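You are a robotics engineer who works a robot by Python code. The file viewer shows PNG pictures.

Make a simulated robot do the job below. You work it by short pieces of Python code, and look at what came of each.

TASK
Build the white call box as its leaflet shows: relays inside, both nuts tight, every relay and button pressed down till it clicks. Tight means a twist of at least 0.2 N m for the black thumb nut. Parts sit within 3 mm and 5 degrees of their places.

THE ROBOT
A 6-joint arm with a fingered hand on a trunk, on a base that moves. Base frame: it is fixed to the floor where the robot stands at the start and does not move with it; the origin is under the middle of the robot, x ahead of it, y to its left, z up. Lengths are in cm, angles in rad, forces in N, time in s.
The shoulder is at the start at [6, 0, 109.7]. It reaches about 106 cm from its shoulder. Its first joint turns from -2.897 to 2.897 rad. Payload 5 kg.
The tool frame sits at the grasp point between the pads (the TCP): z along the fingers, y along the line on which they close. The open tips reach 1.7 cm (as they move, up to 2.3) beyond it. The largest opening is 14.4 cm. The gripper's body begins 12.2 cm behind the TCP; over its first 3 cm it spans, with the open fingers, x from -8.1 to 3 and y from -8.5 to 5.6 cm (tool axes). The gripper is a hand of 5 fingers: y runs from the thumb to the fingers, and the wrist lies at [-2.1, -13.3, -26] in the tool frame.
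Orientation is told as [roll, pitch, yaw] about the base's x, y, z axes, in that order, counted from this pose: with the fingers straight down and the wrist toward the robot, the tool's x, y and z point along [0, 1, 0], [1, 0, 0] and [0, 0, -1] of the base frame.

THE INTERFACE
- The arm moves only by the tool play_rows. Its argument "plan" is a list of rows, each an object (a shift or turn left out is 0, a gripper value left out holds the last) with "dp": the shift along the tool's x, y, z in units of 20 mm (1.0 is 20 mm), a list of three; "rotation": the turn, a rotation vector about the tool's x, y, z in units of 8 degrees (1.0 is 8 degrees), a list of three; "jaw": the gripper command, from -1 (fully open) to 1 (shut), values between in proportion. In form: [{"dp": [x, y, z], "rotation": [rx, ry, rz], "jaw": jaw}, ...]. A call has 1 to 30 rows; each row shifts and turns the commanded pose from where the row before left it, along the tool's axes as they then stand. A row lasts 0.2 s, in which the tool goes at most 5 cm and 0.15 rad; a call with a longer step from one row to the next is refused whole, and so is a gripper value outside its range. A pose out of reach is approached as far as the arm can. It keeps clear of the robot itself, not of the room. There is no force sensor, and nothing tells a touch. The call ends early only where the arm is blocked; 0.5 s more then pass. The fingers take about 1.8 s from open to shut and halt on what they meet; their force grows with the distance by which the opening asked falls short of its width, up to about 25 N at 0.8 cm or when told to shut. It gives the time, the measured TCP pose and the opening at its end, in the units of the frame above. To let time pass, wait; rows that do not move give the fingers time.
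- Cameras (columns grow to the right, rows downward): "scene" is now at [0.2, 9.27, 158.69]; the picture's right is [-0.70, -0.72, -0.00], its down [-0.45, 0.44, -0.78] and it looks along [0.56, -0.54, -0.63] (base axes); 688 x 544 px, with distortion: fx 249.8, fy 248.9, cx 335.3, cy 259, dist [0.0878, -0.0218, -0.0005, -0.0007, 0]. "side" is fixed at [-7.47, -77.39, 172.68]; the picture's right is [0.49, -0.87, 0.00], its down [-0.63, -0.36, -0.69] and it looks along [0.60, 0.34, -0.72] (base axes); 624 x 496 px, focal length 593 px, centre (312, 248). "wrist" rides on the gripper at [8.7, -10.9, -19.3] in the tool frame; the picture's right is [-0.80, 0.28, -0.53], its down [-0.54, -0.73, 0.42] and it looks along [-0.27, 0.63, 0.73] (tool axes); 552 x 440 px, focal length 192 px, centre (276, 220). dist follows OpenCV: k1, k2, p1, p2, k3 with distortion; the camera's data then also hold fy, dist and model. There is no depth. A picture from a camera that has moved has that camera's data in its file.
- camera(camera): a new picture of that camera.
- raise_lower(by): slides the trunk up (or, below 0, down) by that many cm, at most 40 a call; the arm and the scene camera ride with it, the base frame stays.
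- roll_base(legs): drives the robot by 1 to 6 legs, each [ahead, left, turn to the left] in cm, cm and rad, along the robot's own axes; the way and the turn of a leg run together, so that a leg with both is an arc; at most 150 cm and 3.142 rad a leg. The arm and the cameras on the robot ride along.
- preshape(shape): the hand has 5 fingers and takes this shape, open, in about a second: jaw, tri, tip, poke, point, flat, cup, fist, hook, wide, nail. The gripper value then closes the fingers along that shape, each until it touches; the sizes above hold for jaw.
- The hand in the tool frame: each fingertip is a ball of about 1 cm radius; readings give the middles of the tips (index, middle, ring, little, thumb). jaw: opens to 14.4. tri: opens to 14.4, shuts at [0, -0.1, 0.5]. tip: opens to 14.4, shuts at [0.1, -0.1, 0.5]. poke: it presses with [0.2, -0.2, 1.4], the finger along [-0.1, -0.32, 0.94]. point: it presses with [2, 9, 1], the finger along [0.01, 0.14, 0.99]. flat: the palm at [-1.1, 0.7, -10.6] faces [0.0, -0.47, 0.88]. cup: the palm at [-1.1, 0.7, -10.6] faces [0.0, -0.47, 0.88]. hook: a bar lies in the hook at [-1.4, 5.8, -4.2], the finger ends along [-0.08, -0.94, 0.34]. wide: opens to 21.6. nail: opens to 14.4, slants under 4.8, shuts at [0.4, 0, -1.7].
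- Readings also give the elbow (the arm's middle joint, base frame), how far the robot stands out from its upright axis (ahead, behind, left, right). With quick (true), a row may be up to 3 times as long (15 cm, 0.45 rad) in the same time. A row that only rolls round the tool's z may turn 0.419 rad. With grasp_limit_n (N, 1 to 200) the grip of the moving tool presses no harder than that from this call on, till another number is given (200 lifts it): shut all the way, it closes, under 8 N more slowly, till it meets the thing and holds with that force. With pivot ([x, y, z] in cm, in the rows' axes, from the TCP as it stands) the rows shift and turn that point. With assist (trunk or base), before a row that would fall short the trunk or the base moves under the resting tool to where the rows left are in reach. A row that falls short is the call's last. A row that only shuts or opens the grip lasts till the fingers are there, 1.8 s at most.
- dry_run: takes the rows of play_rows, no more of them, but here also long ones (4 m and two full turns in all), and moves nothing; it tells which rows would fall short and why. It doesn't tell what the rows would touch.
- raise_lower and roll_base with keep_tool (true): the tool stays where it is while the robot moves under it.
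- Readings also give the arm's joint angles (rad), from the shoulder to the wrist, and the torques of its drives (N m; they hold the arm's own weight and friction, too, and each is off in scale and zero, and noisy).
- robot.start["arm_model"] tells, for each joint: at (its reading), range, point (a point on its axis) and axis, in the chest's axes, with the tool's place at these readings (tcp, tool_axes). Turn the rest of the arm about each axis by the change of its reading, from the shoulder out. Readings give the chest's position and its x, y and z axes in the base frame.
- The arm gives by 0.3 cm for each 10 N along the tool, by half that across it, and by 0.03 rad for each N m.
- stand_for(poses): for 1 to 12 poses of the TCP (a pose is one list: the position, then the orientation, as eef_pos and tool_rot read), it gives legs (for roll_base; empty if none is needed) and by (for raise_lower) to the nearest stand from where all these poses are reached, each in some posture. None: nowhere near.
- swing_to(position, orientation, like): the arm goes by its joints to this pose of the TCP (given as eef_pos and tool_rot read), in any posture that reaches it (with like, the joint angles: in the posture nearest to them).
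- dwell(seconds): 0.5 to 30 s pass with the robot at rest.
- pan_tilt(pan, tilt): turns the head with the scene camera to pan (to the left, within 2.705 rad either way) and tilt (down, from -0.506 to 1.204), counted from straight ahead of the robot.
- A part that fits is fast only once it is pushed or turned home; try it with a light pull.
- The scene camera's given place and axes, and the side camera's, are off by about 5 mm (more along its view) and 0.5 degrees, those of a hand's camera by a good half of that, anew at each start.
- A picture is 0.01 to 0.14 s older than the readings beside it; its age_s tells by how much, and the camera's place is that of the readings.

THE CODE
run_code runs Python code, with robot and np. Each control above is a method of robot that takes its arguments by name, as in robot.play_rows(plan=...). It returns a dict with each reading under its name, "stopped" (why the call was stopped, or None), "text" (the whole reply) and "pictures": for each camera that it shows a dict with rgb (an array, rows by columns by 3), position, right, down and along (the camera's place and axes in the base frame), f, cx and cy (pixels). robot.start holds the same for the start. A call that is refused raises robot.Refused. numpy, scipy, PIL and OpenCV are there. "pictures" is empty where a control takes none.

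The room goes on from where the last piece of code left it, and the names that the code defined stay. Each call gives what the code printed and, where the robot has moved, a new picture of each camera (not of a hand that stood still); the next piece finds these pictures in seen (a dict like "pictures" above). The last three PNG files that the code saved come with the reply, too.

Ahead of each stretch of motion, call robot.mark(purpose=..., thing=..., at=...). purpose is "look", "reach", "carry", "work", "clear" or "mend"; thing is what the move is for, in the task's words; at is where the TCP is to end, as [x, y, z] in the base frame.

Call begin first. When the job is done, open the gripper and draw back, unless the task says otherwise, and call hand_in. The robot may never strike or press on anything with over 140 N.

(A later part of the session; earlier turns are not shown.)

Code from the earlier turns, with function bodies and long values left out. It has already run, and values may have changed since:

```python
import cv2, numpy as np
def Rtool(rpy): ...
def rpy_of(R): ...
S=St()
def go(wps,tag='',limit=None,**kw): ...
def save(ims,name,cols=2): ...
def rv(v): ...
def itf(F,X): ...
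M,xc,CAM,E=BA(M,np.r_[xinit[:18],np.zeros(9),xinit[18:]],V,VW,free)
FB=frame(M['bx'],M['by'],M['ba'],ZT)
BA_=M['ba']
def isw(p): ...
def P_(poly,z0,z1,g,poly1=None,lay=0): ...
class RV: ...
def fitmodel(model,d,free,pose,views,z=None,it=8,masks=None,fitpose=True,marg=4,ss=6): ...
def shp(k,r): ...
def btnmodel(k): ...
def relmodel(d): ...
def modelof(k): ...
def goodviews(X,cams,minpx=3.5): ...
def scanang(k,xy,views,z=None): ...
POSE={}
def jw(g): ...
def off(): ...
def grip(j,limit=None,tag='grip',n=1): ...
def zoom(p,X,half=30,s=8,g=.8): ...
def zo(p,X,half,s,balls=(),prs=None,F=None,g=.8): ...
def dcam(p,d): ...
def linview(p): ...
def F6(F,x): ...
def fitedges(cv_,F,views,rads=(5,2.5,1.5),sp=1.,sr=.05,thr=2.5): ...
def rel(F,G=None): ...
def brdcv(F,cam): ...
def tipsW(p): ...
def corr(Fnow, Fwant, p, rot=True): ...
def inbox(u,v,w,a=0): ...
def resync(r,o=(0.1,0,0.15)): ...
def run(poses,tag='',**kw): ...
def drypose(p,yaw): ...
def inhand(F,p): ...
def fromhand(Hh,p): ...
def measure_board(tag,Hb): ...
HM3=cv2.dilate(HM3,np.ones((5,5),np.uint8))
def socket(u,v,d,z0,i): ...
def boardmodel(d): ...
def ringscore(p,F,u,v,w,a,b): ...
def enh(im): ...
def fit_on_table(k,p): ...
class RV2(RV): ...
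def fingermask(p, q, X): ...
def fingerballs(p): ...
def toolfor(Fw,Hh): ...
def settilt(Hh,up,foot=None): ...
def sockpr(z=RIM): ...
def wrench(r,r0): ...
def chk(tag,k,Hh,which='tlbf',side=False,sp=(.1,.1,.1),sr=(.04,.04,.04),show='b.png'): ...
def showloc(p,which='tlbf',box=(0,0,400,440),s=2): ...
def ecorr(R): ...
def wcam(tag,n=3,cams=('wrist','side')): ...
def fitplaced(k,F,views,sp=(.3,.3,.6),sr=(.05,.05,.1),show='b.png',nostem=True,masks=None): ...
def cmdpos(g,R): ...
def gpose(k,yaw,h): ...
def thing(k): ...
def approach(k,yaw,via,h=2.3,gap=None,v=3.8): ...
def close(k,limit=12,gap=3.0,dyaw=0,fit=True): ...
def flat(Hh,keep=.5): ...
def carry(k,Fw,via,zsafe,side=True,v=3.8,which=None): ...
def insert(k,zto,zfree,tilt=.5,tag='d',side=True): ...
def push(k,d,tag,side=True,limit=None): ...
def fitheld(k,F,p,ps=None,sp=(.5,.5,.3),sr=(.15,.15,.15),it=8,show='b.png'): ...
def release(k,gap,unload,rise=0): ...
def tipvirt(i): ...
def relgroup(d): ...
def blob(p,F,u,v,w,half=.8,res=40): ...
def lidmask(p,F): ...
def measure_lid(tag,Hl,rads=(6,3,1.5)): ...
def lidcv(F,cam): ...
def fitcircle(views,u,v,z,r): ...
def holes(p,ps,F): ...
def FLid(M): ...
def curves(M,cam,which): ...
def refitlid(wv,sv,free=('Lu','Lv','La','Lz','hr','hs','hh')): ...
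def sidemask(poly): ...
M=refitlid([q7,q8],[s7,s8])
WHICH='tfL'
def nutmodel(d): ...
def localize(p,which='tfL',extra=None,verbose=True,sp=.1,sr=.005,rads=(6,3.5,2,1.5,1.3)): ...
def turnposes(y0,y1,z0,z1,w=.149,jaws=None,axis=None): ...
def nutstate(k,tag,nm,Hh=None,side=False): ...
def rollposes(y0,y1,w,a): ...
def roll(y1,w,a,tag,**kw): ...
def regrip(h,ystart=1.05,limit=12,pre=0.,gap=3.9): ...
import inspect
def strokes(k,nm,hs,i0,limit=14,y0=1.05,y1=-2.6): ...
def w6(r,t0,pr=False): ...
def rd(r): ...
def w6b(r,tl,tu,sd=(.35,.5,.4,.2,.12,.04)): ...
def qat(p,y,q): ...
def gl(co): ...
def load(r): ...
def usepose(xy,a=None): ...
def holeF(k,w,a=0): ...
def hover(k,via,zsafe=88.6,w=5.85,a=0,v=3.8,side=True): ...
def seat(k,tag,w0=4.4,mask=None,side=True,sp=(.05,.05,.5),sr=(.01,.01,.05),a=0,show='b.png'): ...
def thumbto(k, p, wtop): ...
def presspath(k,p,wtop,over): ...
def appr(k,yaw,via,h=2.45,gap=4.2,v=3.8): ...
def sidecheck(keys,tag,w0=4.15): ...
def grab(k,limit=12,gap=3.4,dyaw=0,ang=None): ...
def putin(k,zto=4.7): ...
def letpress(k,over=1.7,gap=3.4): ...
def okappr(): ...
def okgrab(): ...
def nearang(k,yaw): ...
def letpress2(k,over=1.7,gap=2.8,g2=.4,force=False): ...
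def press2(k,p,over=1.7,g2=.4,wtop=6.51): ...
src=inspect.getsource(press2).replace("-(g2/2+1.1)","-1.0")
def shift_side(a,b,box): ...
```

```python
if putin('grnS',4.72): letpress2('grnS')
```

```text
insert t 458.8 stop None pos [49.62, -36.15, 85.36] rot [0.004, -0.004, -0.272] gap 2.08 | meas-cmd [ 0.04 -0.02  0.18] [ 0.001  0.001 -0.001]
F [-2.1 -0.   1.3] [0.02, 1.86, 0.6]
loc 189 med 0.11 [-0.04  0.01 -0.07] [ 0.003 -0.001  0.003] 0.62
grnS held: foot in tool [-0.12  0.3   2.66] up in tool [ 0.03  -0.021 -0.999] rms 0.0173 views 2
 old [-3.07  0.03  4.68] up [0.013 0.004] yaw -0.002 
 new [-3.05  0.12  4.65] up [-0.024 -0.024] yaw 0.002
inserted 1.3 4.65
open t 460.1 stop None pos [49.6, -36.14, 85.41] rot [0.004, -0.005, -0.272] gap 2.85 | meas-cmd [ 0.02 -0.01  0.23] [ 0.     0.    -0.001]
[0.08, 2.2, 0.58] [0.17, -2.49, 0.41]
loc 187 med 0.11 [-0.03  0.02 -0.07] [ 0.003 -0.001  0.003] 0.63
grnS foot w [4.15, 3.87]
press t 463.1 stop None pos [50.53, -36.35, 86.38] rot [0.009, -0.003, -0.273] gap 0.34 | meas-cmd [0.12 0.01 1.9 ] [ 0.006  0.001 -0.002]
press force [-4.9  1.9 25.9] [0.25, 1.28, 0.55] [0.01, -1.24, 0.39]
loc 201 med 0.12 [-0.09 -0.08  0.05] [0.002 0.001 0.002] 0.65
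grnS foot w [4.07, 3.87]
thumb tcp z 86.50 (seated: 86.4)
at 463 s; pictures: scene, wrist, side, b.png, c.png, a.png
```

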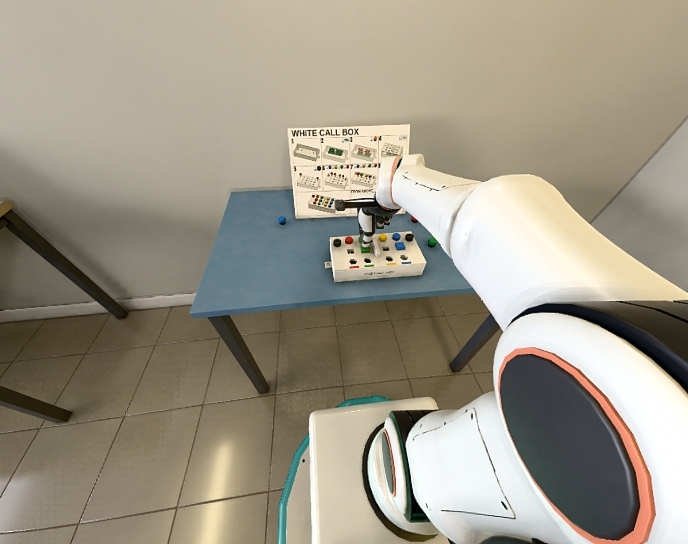

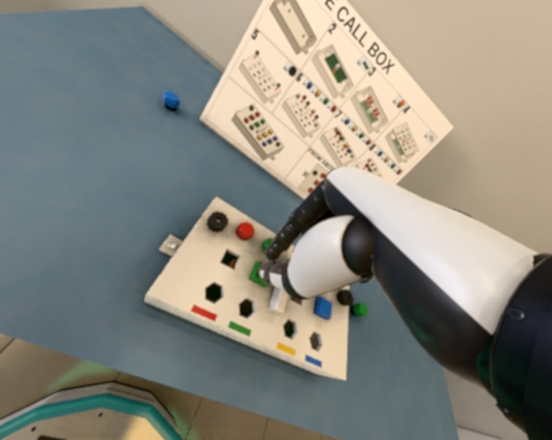

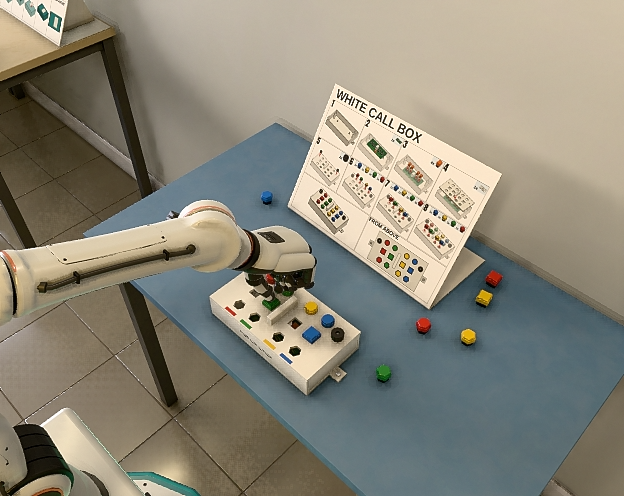

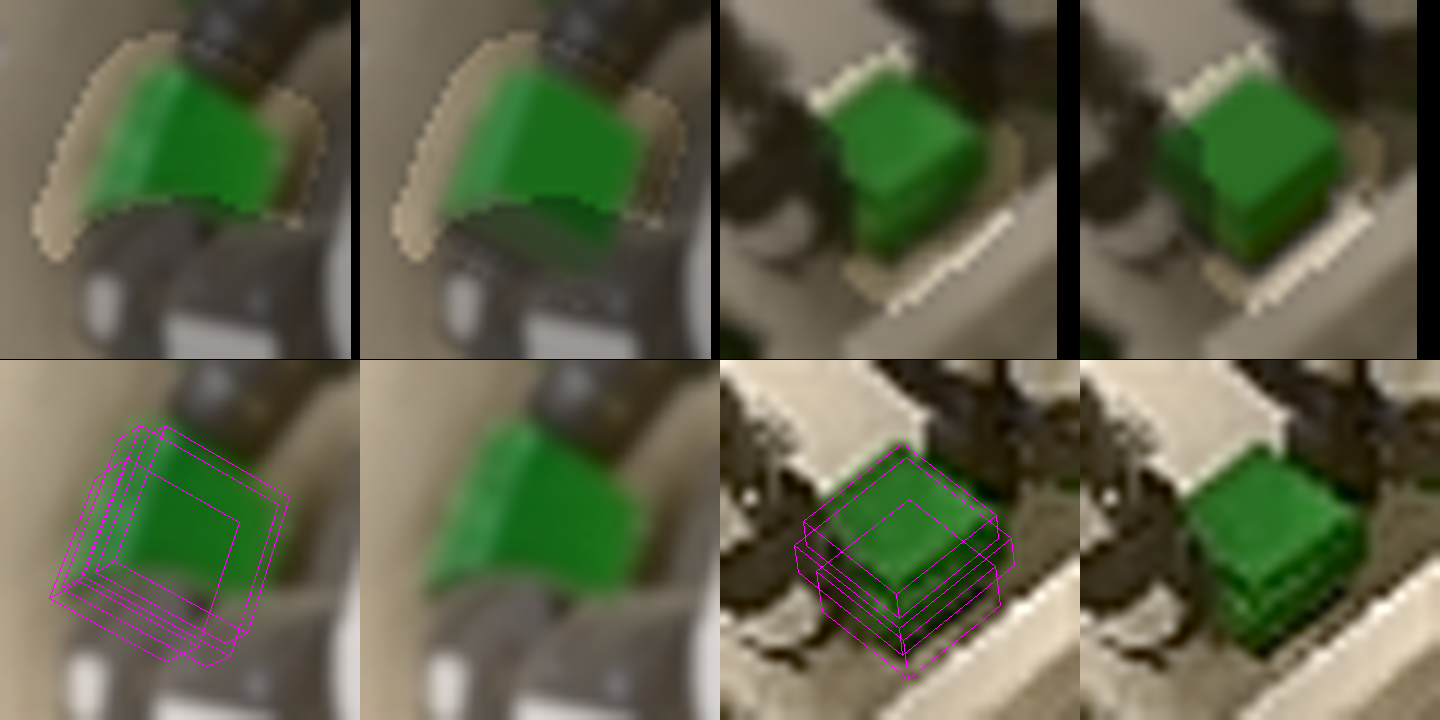

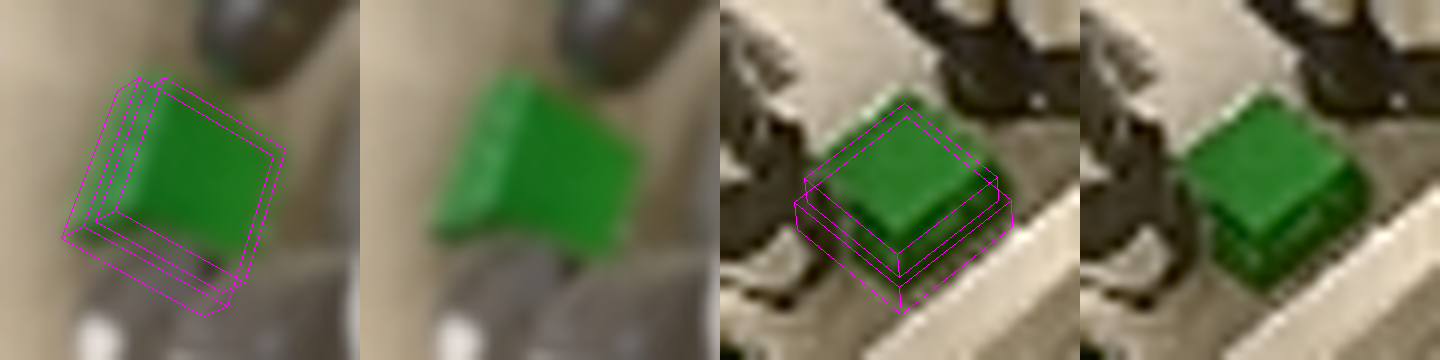

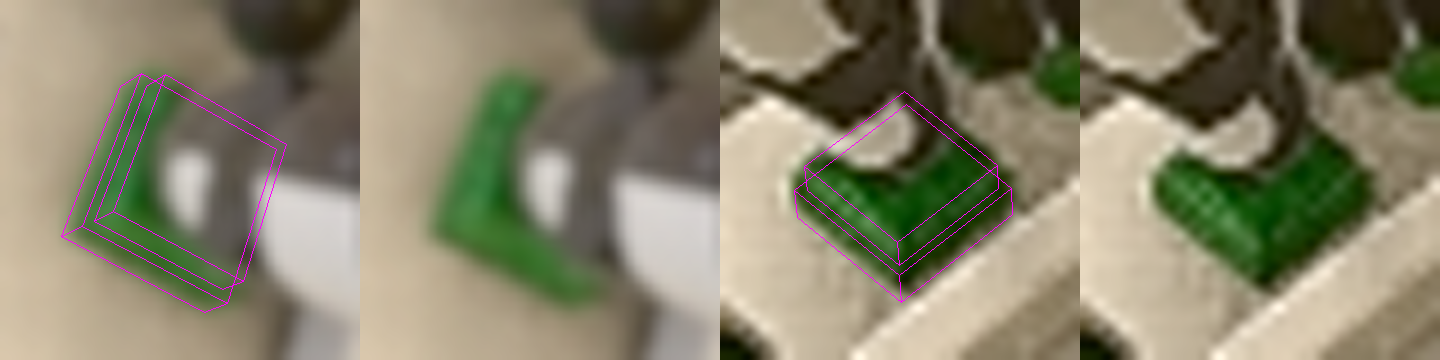

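```python
src=inspect.getsource(press2) if False else src.replace("-1.0,","-1.15,");exec(src)
hd=S.r['robot x, y, heading'][2];cz=S.r['chest position'][2];c0_=np.array(S.r['chest position'][:2])
tg=[]
for k,y,dz in [('yelS',-.092,4.5),('redS',-.184,3.5),('bluH',-.098,4.5),('yelH',-.145,4.5),('redH',.21,4.5),('grnH',.107,0),('grnH',.107,6)]:
    tg.append((k,gpose(k,y,2.5)[0]+[0,0,dz],y))
for k in ['yelS','redS','bluH','yelH','grnH','redH']: tg.append(('h'+k,holeF(k,7.0)[1],BA_))
res_=[]
for ah in (2,3.5,5,6.5):
    for lf in (-18,-21,-24,-27):
        cc=c0_+ah*np.array([np.cos(hd),np.sin(hd)])+lf*np.array([-np.sin(hd),np.cos(hd)]);st=[cc[0],cc[1],hd,cz]
        el=[]
        for k,g,y in tg:
            qq,ok=qat(g,y,[0,.3,0,1.7,0,.8,0]);el.append(qq[3] if ok else 0)
        print(ah,lf,np.round(el,2))
print([t[0] for t in tg])
```

```text
2 -18 [0.91 0.39 0.81 1.41 1.52 2.05 1.96 2.19 2.08 2.32 2.29 2.23 2.18]
2 -21 [0.94 0.47 0.64 1.44 1.54 2.08 1.98 2.17 2.03 2.3  2.27 2.2  2.13]
2 -24 [0.97 0.52 0.28 1.47 1.56 2.09 2.   2.14 1.98 2.28 2.24 2.15 2.08]
2 -27 [0.99 0.55 0.   1.49 1.57 2.11 2.01 2.1  1.93 2.25 2.2  2.1  2.02]
3.5 -18 [1.   0.63 0.9  1.47 1.57 2.09 2.   2.23 2.11 2.35 2.33 2.27 2.21]
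3.5 -21 [1.04 0.68 0.76 1.5  1.6  2.12 2.02 2.2  2.07 2.34 2.3  2.23 2.16]
3.5 -24 [1.07 0.71 0.55 1.53 1.62 2.14 2.04 2.17 2.02 2.32 2.27 2.18 2.11]
3.5 -27 [1.08 0.72 0.   1.55 1.63 2.15 2.05 2.14 1.96 2.29 2.24 2.13 2.05]
5 -18 [1.09 0.78 0.98 1.53 1.63 2.13 2.04 2.26 2.15 2.39 2.36 2.3  2.24]
5 -21 [1.13 0.82 0.86 1.56 1.65 2.16 2.06 2.24 2.1  2.37 2.34 2.26 2.19]
5 -24 [1.15 0.84 0.69 1.59 1.67 2.18 2.08 2.21 2.05 2.35 2.3  2.22 2.14]
5 -27 [1.17 0.86 0.41 1.6  1.68 2.19 2.1  2.17 1.99 2.32 2.27 2.16 2.08]
6.5 -18 [1.17 0.9  1.06 1.58 1.68 2.17 2.08 2.3  2.18 2.42 2.39 2.33 2.27]
6.5 -21 [1.2  0.93 0.94 1.62 1.7  2.2  2.1  2.27 2.14 2.4  2.37 2.29 2.22]
6.5 -24 [1.23 0.95 0.8  1.64 1.72 2.22 2.12 2.24 2.08 2.38 2.34 2.25 2.17]
6.5 -27 [1.24 0.96 0.59 1.66 1.73 2.23 2.14 2.21 2.03 2.35 2.3  2.19 2.11]
['yelS', 'redS', 'bluH', 'yelH', 'redH', 'grnH', 'grnH', 'hyelS', 'hredS', 'hbluH', 'hyelH', 'hgrnH', 'hredH']
at 463 s; pictures: none, as the robot has not moved
```

```python
robot.mark(purpose='reach',thing=thing('yelS'),at=[74.4,-70.7,80.7])
go([(np.r_[S.p[:2],89.6],None)],v=3,tag='up',jaw=jw(3.7))
r=robot.roll_base(legs=[[3,-20,0]]);print(r['stopped'],r['robot x, y, heading'],r['eef_pos'],r['tool_rot'],r['chest position']);resync(r);print(S.p,rpy_of(S.R))
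p=wcam('mv');p['mask']=HM3;p=localize(p,WHICH,sp=.5,sr=.01);CAM['mv']=p
sidecheck(['bluS','grnS'],'mv')
```

```text
up t 464.4 stop None pos [50.43, -36.3, 89.99] rot [0.008, -0.004, -0.273] gap 3.51 | meas-cmd [0.02 0.06 0.39] [ 0.005  0.    -0.002]
None [-5.68, -42.01, -0.25] [48.31, -56.33, 89.98] [0.006, -0.004, -0.273] [-5.72, -41.88, 87.73]
[ 48.21 -56.33  89.83] [ 0.006 -0.004 -0.273]
loc 212 med 0.09 [ 0.05 -0.03  0.09] [0.003 0.001 0.001] 0.6
side foot w {'bluS': 4.1, 'grnS': 4.88}
at 466 s; pictures: scene, wrist, side, c.png
```

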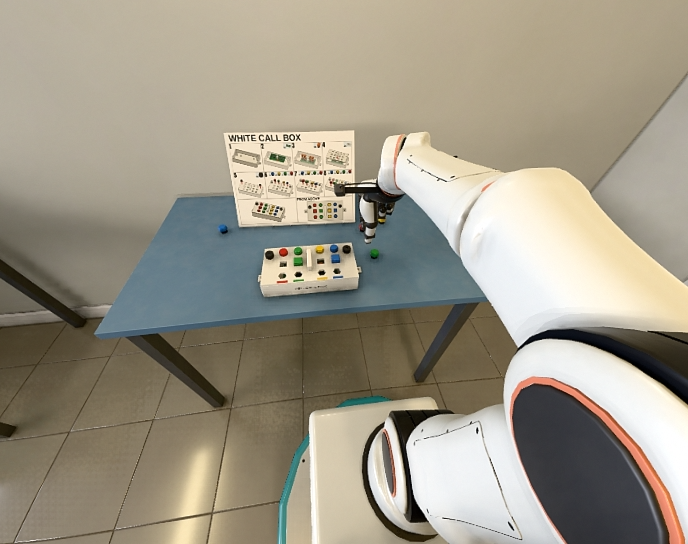

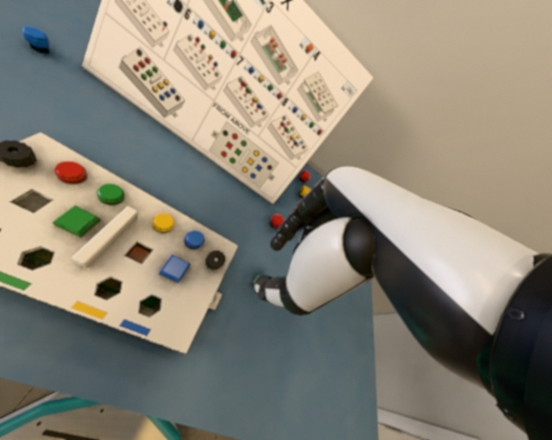

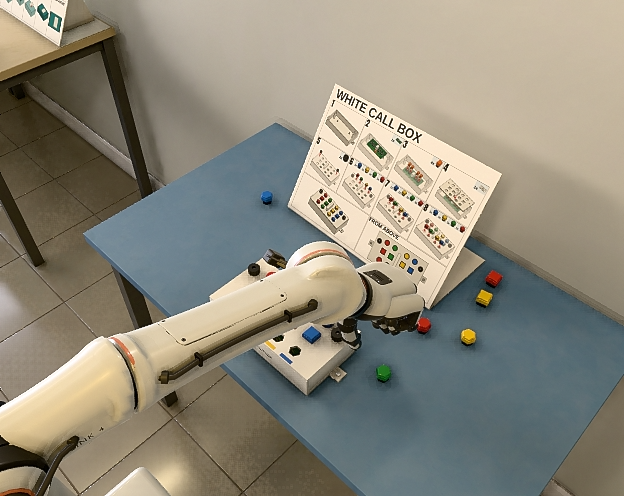

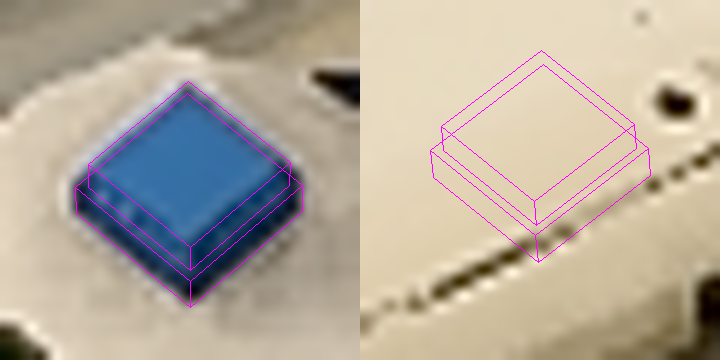

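```python
S.p=np.array([48.27,-56.37,89.68]);S.R=Rtool([0.004,-0.004,-0.271])
POSE['yelS']=np.array([*POSE['yelS'][:2],nearang('yelS',BA_)]);print(POSE['yelS'])
appr('yelS',POSE['yelS'][2],[(np.array([67,-69.8,87.2]),-.12)],h=2.5,gap=3.7,v=4.2)
print(okappr(),shift_side('bluSa','yelSa',(340,85,500,200)))
```

```text
[ 74.436 -70.687  -0.092]
to yelS t 469.0 stop None pos [74.16, -70.64, 80.7] rot [0.002, -0.002, -0.092] gap 3.51 | meas-cmd [ 0.03 -0.15  0.22] [ 0.002 -0.002  0.   ]
loc 42 med 0.09 [0.19 0.06 0.04] [ 0.004  0.    -0.   ] 0.63
yelS pose [ 74.431 -70.678  -0.076] was [ 74.436 -70.687  -0.092] in tool [-0.2   0.19  2.68] tool yaw -0.093
in tool [-0.21  0.19  2.68]
True [-0.01 -0.01]
at 469 s; pictures: scene, wrist, side, a.png
```

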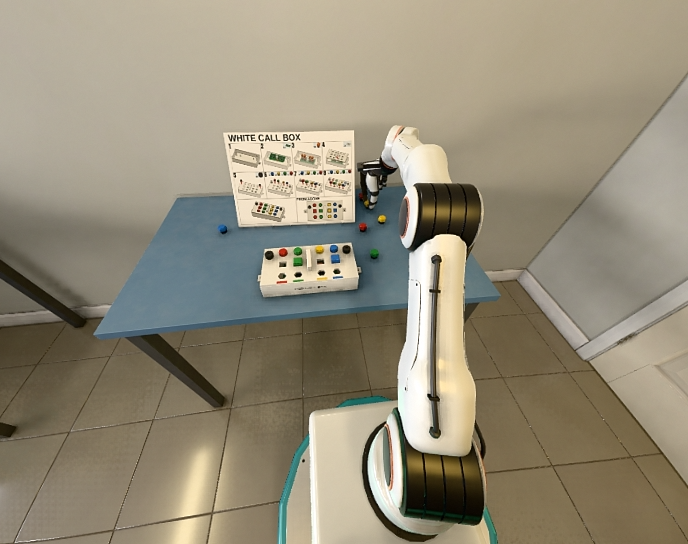

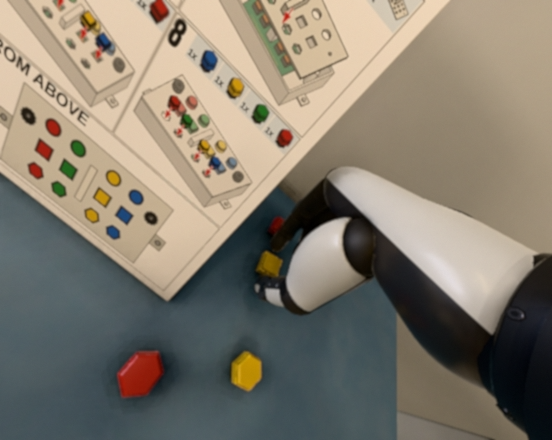

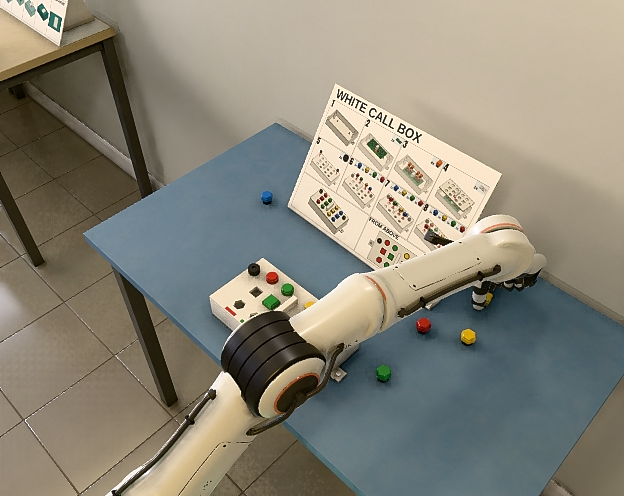

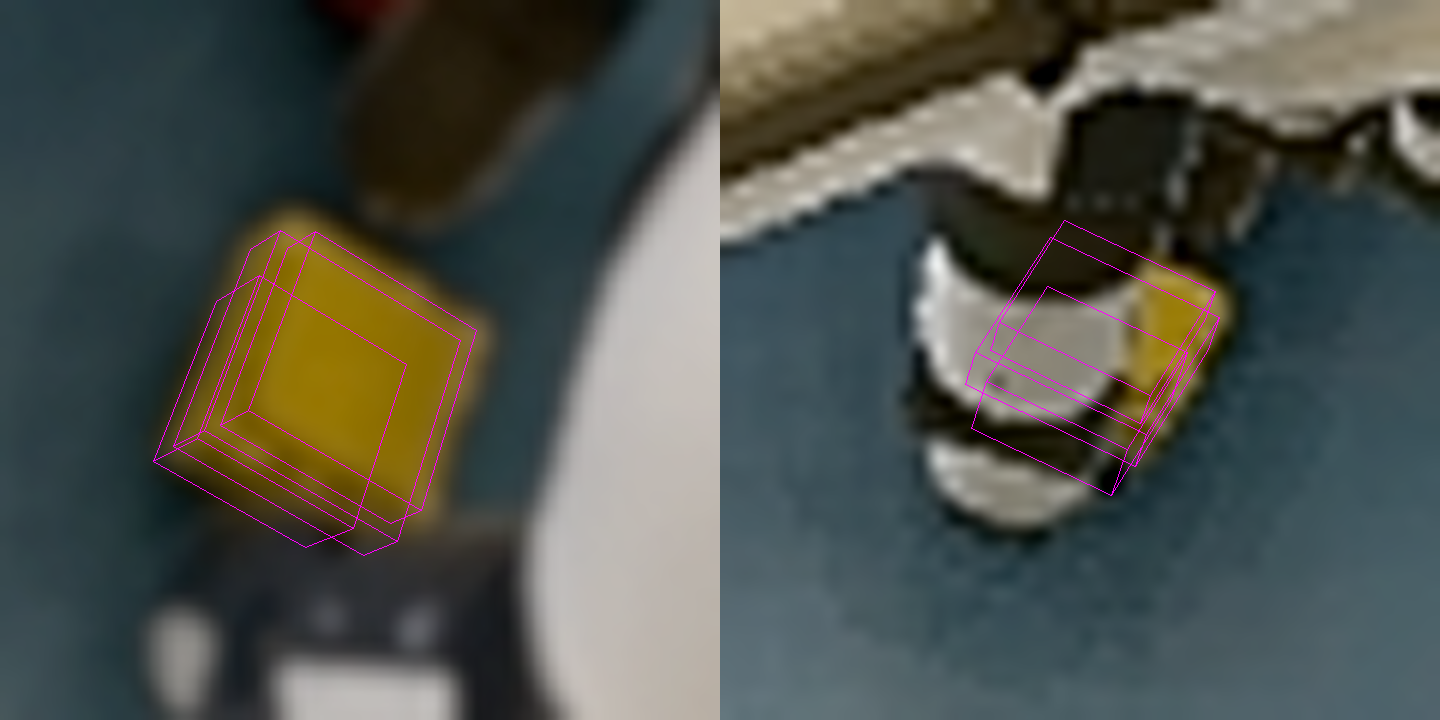

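```python
F=grab('yelS',ang=POSE['yelS'][2]+.005,gap=3.2)
if okgrab(): hover('yelS',[(np.array([61,-65.5,88.7]),-.17)],zsafe=88.7,w=5.85,side=False,v=4.2)
```

```text
close t 470.3 stop None pos [74.08, -70.75, 80.56] rot [0.001, 0.0, -0.094] gap 2.47 | meas-cmd [ 0.09 -0.15  0.27] [ 0.001 -0.    -0.002]
[-0.04, 2.1, 0.52] [-0.04, -2.04, 0.33]
loc 38 med 0.09 [0.22 0.11 0.08] [ 0.     0.001 -0.   ] 0.64
yelS held: foot in tool [-0.06  0.58  2.42] up in tool [ 0.003 -0.001 -1.   ] rms 0.0157 views 1
 H [-0.03  0.53  2.42] yaw in hand -1.569
carry t 473.6 stop None pos [47.61, -42.06, 86.43] rot [0.006, 0.003, -0.261] gap 2.37 | meas-cmd [-0.04  0.15  0.16] [ 0.004  0.001 -0.002]
[0.03, 2.14, 0.55] [-0.1, -1.87, 0.39]
loc 198 med 0.08 [-0.01 -0.07  0.04] [0.002 0.001 0.003] 0.66
yelS held: foot in tool [-0.04  0.64  2.39] up in tool [-0.006 -0.    -1.   ] rms 0.0169 views 1
 old [ 3.23 -0.01  5.97] up [0.005 0.003] yaw -0.001 
 new [3.24 0.11 6.  ] up [0.014 0.004] yaw 0.027
 error (u,v) [-0.07  0.05]
at 474 s; pictures: scene, wrist, side, b.png
```

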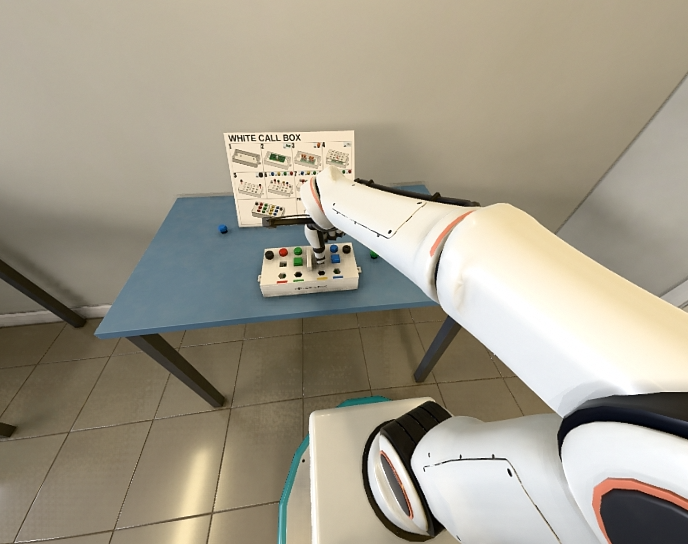

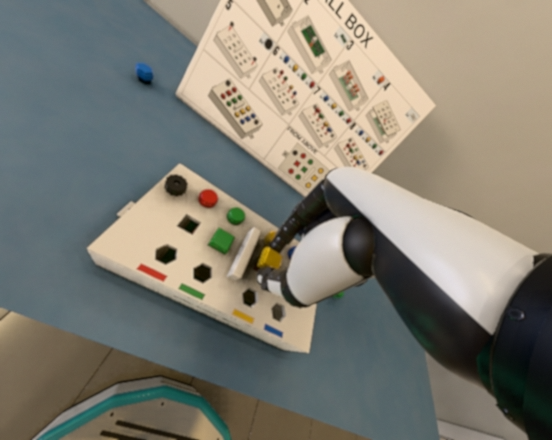

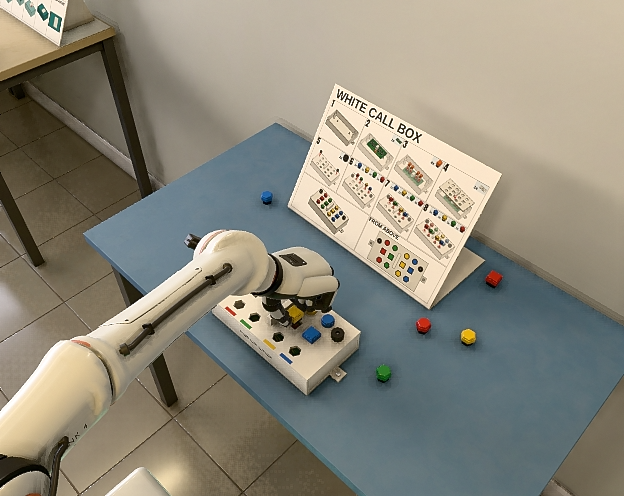

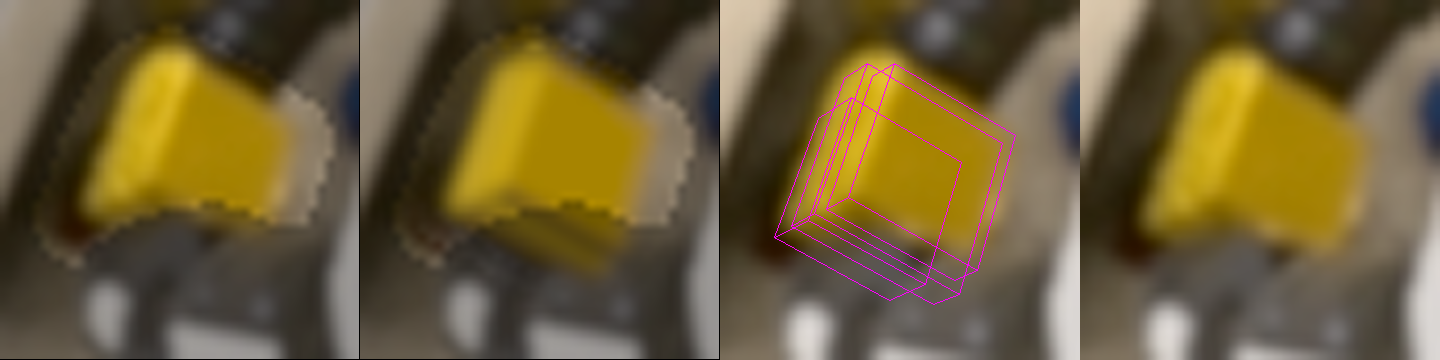

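```python
def rehover(k,side=True):
    S.p1,S.F,S.H2=chk(k+'c',k,S.H,WHICH,side=side,sp=(.15,.15,.1),sr=(.01,.01,.06));print(' error (u,v)',(FB[0].T@(S.F[1]-S.Fw[1]))[:2].round(2))
rehover('yelS')
```

```text
loc 197 med 0.08 [-0.01 -0.06  0.04] [0.002 0.    0.003] 0.65
yelS held: foot in tool [0.02 0.55 2.27] up in tool [-0.003  0.004 -1.   ] rms 0.0168 views 2
 old [ 3.23 -0.01  5.97] up [0.005 0.003] yaw -0.001 
 new [3.19 0.01 6.12] up [0.01  0.007] yaw 0.027
 error (u,v) [-0.13 -0.04]
at 474 s; pictures: b.png
```

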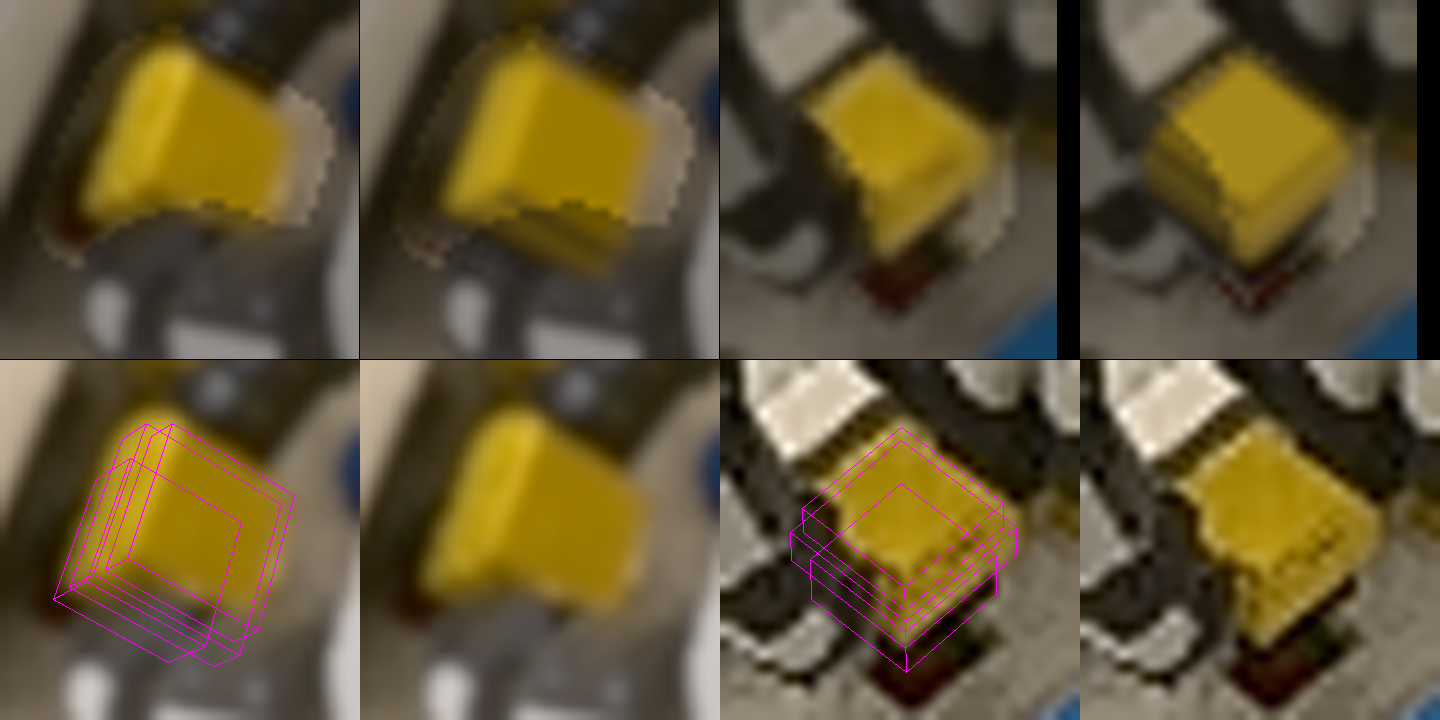

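```python
S.F=(rv([0,0,-.012])@S.F[0],S.F[1]+FB[0]@[.02,.02,0])
if putin('yelS',4.85): letpress2('yelS',gap=2.95)
```

```text
insert t 474.9 stop None pos [47.77, -42.3, 85.67] rot [0.007, 0.0, -0.276] gap 2.4 | meas-cmd [0.13 0.01 0.68] [ 0.004 -0.002 -0.002]
F [-1.7  0.9  5.1] [0.03, 2.14, 0.55]
loc 196 med 0.08 [-0.06  0.01 -0.01] [0.001 0.    0.002] 0.65
yelS held: foot in tool [0.01 0.45 2.2 ] up in tool [ 0.001  0.037 -0.999] rms 0.0153 views 2
 old [3.25 0.14 5.19] up [0.011 0.005] yaw 0.013 
 new [3.26 0.05 5.25] up [0.008 0.038] yaw 0.010
CHECK 5.1 5.25
at 475 s; pictures: scene, wrist, side, b.png
```

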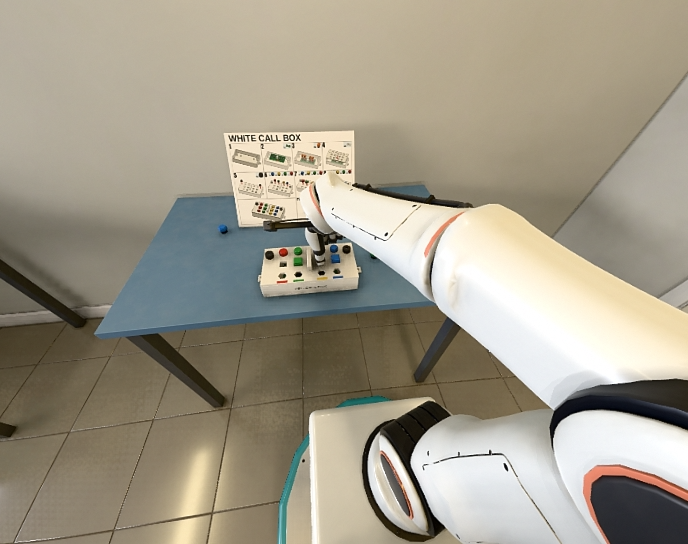

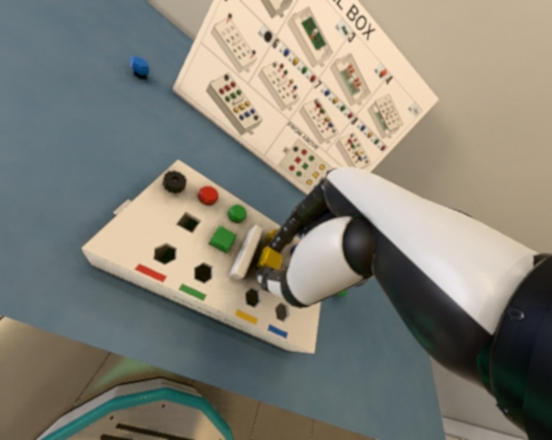

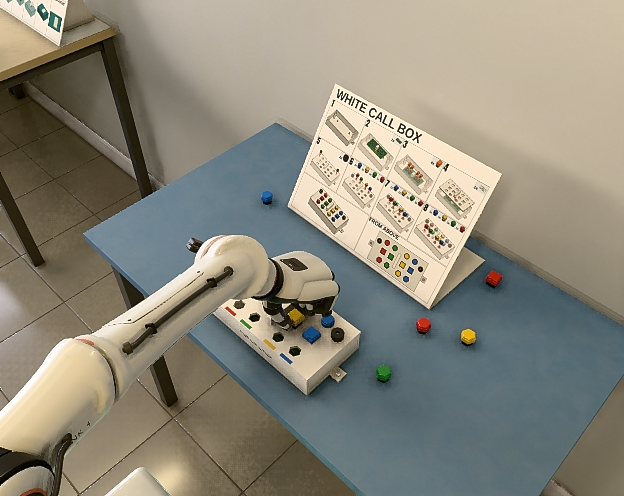

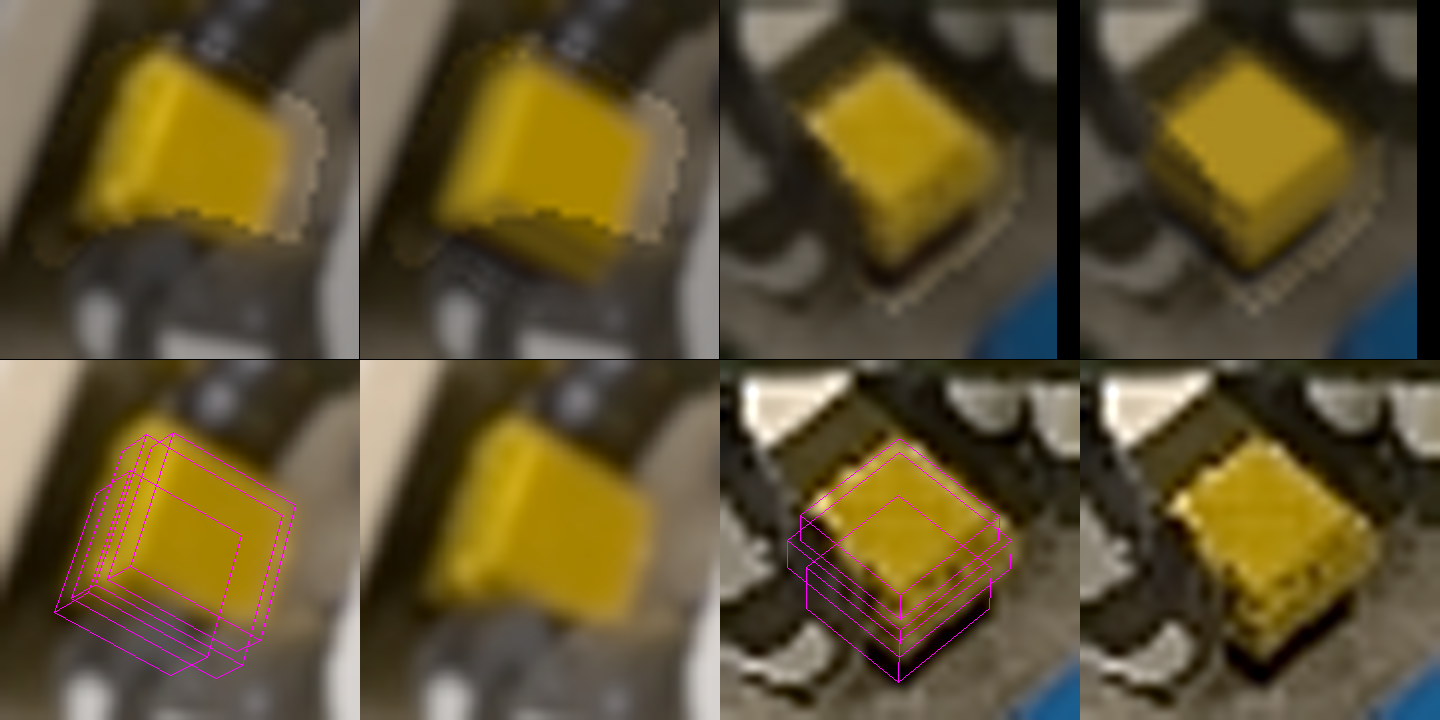

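```python
def showhole(k,tags,F=None):
    Fh=holeF(k,M['Lz']);pl=shp(k[-1],1.035);ims=[]
    for tg_ in tags:
        for q in (CAM[tg_],CAM[tg_+'_s']):
            X=Fh[1]+[0,0,.8];n_=12 if not isw(q) else 18;sc_=360//n_
            ims.append(zo(q,X,n_,sc_,(),[P_(pl,-.001,0,'stem')],Fh,g=.55))
    save(ims,'a.png')
showhole('yelS',['yelSd','grnSd'][:1]);showhole_=None
Fh=holeF('yelS',M['Lz']);ims=[]
for k_,tg_ in (('yelS','yelSd'),('yelS','yelSc'),('bluS','bluSd')):
    Fh=holeF(k_,M['Lz'])
    for q in (CAM[tg_],CAM[tg_+'_s']):
        n_=12 if not isw(q) else 18;ims.append(zo(q,Fh[1]+[0,0,.8],n_,360//n_,(),[P_(shp('S',1.035),-.001,0,'stem')],Fh,g=.55))
save(ims,'a.png')
```

```text
at 475 s; pictures: none, as the robot has not moved
```

```python
print(len(ims),[i.shape for i in ims]); save(ims,'d.png')
```

```text
6 [(720, 720, 3), (720, 720, 3), (720, 720, 3), (720, 720, 3), (720, 720, 3), (720, 720, 3)]
at 475 s; pictures: none, as the robot has not moved
```

```python
save([cv2.resize(ims[i],(480,480),interpolation=cv2.INTER_AREA) for i in (0,2,4,1,3,5)],'a.png',cols=3)
```

```text
at 475 s; pictures: a.png
```

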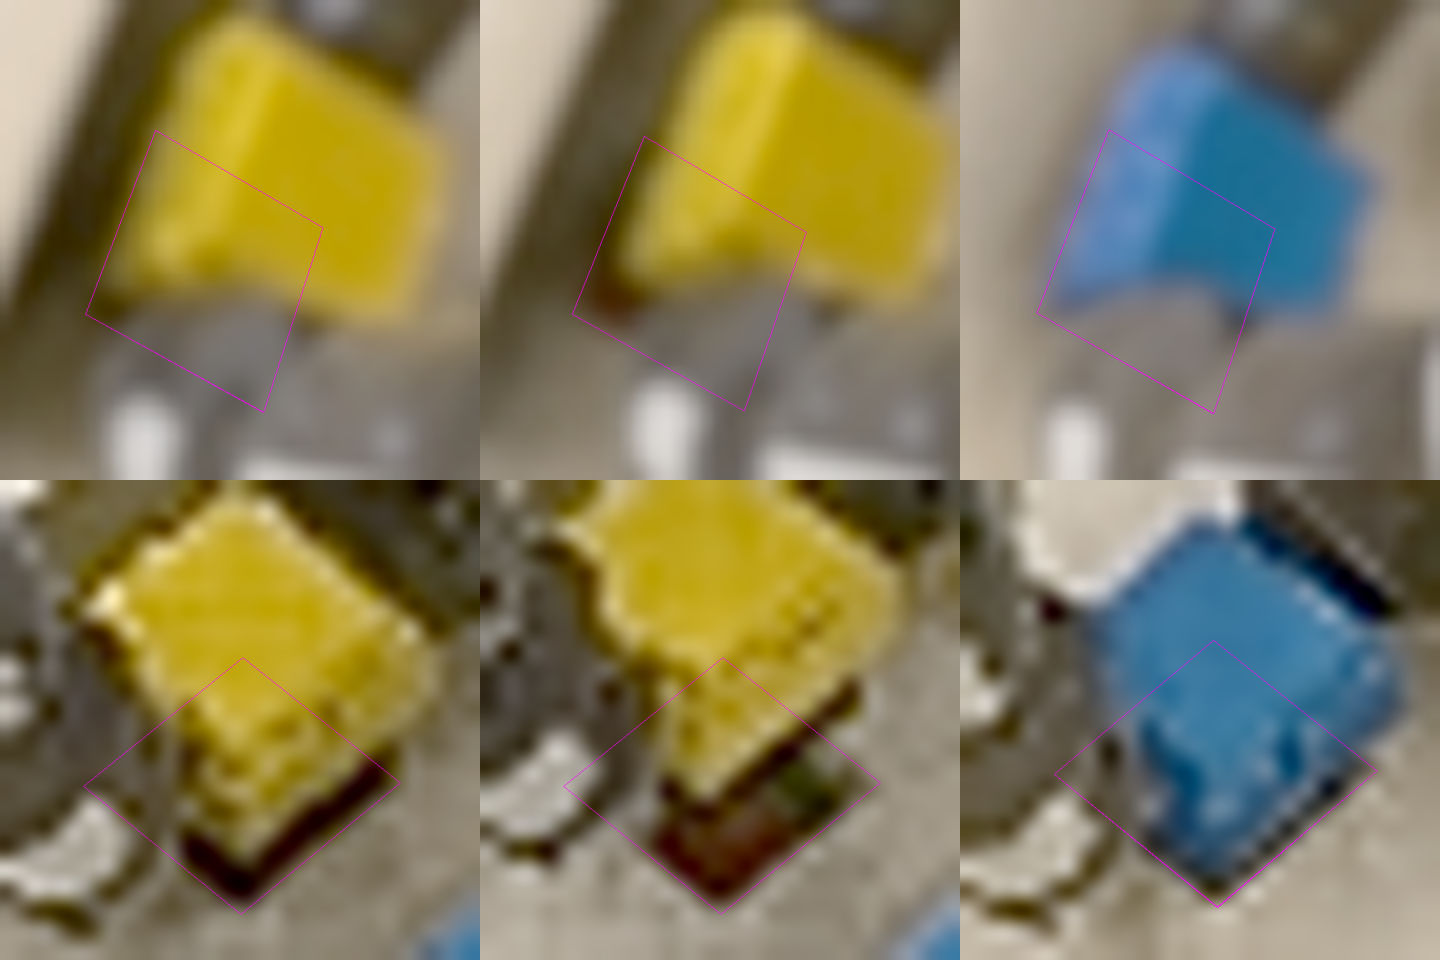

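```python
def retry(k,du,dv,up=.75,zto=None,dyaw=0):
    robot.mark(purpose='mend',thing=thing(k),at=list(map(float,S.p)));a_=S.p.copy();d_=FB[0]@[du,dv,0];Rn=rv([0,0,dyaw])@S.R
    run([(a_+[0,0,up*.6],S.R,None),(a_+[0,0,up]+d_*.5,Rn,None),(a_+[0,0,up]+d_,Rn,None),(a_+[0,0,up*.7]+d_,Rn,None),(a_+[0,0,up*.35]+d_,Rn,None),(a_+d_,Rn,None),(a_+d_,Rn,None)],'retry')
    Fz=wrench(S.r,S.r0)[2];print('F',wrench(S.r,S.r0),S.r['fingertips'][0],S.r['fingertips'][4])
    S.p1,S.F,H2=chk(k+'r',k,S.H2,WHICH,side=True,sp=(.1,.1,.15));w_=itf(FB,S.F[1])[0][2];ok=Fz<3 and w_<5.02;print('inserted' if ok else 'CHECK');return ok
if retry('yelS',.08,-.12): letpress2('yelS',gap=2.95)
```

```text
retry t 476.4 stop None pos [47.59, -42.36, 85.44] rot [0.005, 0.004, -0.275] gap 2.37 | meas-cmd [ 0.09 -0.    0.45] [ 0.003  0.002 -0.001]
F [-1.1  0.3  1.4] [0.03, 2.14, 0.55] [0.04, -1.93, 0.47]
loc 190 med 0.08 [-0.07 -0.05  0.02] [ 0.001 -0.     0.   ] 0.64
yelS held: foot in tool [0.03 0.53 2.25] up in tool [-0.007  0.007 -1.   ] rms 0.0142 views 2
 old [3.35 0.02 4.92] up [0.01  0.008] yaw 0.012 
 new [3.34 0.01 4.93] up [0.014 0.011] yaw 0.013
inserted
open t 477.3 stop None pos [47.59, -42.35, 85.48] rot [0.005, 0.004, -0.275] gap 2.75 | meas-cmd [0.09 0.01 0.49] [ 0.003  0.002 -0.001]
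[0.14, 2.33, 0.49] [0.02, -2.27, 0.44]
loc 193 med 0.07 [-0.07 -0.06  0.02] [ 0.001 -0.     0.   ] 0.64
yelS foot w [4.89, 4.79]
STANDS HIGH
at 477 s; pictures: scene, wrist, side, b.png, c.png
```

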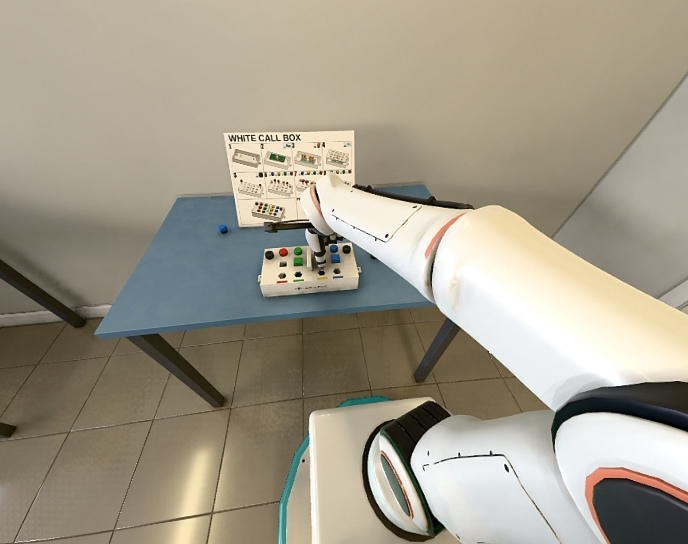

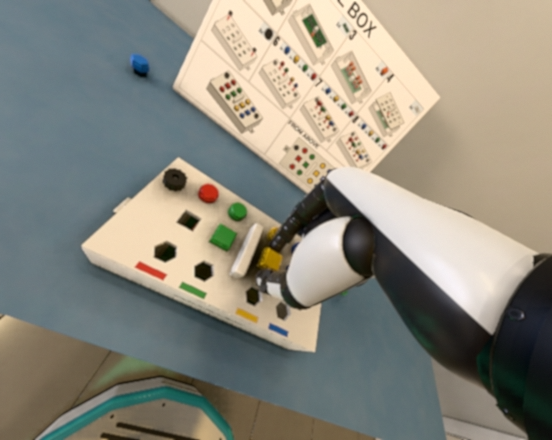

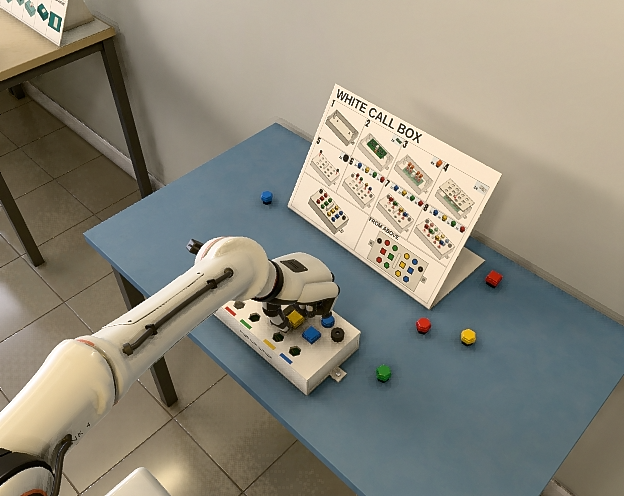

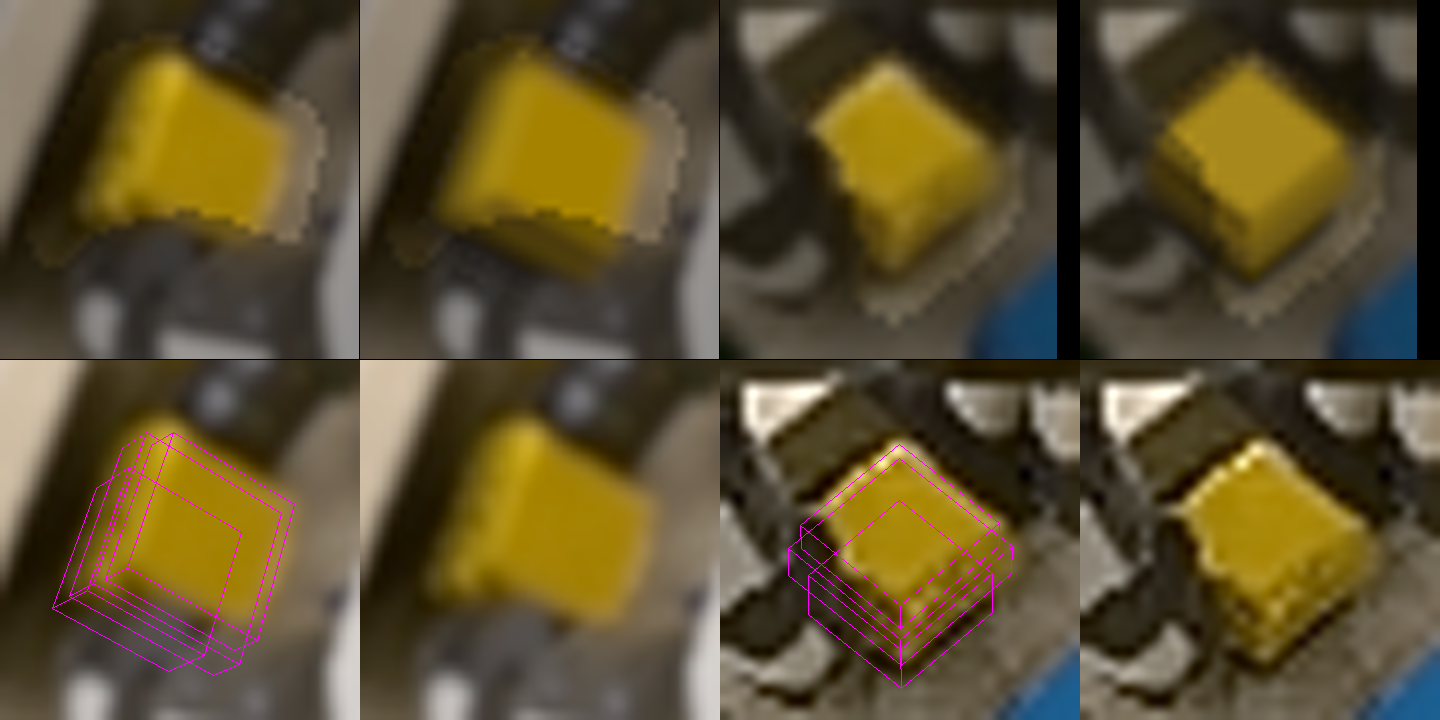

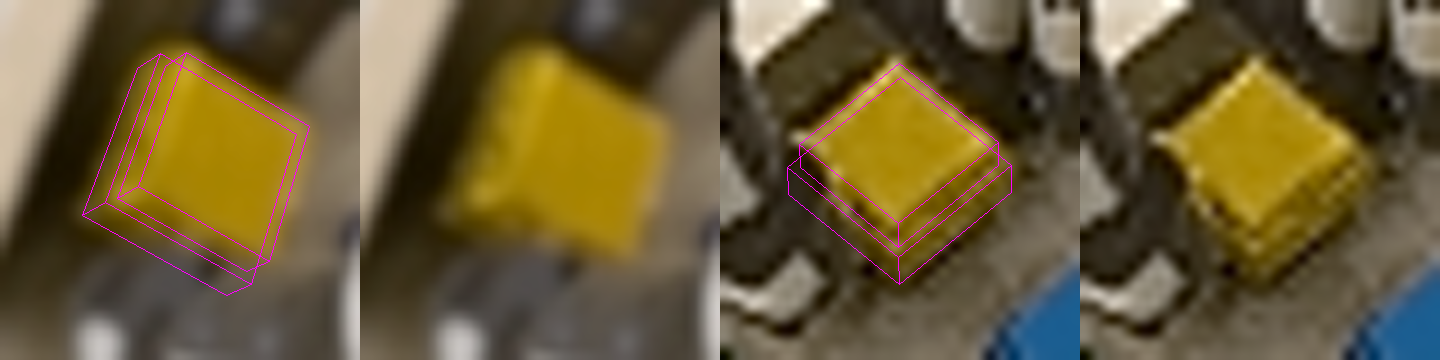

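```python
p=CAM['yelSe'];Fr,_=fitheld('yelS',holeF('yelS',4.85),p,CAM['yelSe_s'],sp=(.15,.15,.2),sr=(.15,.15,.08))
print(itf(FB,Fr[1])[0].round(2),(FB[0].T@Fr[0][:,2]).round(3),np.arctan2(*(FB[0].T@Fr[0][:,0])[1::-1]))
```

```text
yelS held: foot in tool [0.01 0.57 2.35] up in tool [ 0.015 -0.014 -1.   ] rms 0.0148 views 2
[3.35 0.04 4.88] [-0.009 -0.01   1.   ] 0.01635703087129362
at 477 s; pictures: b.png
```

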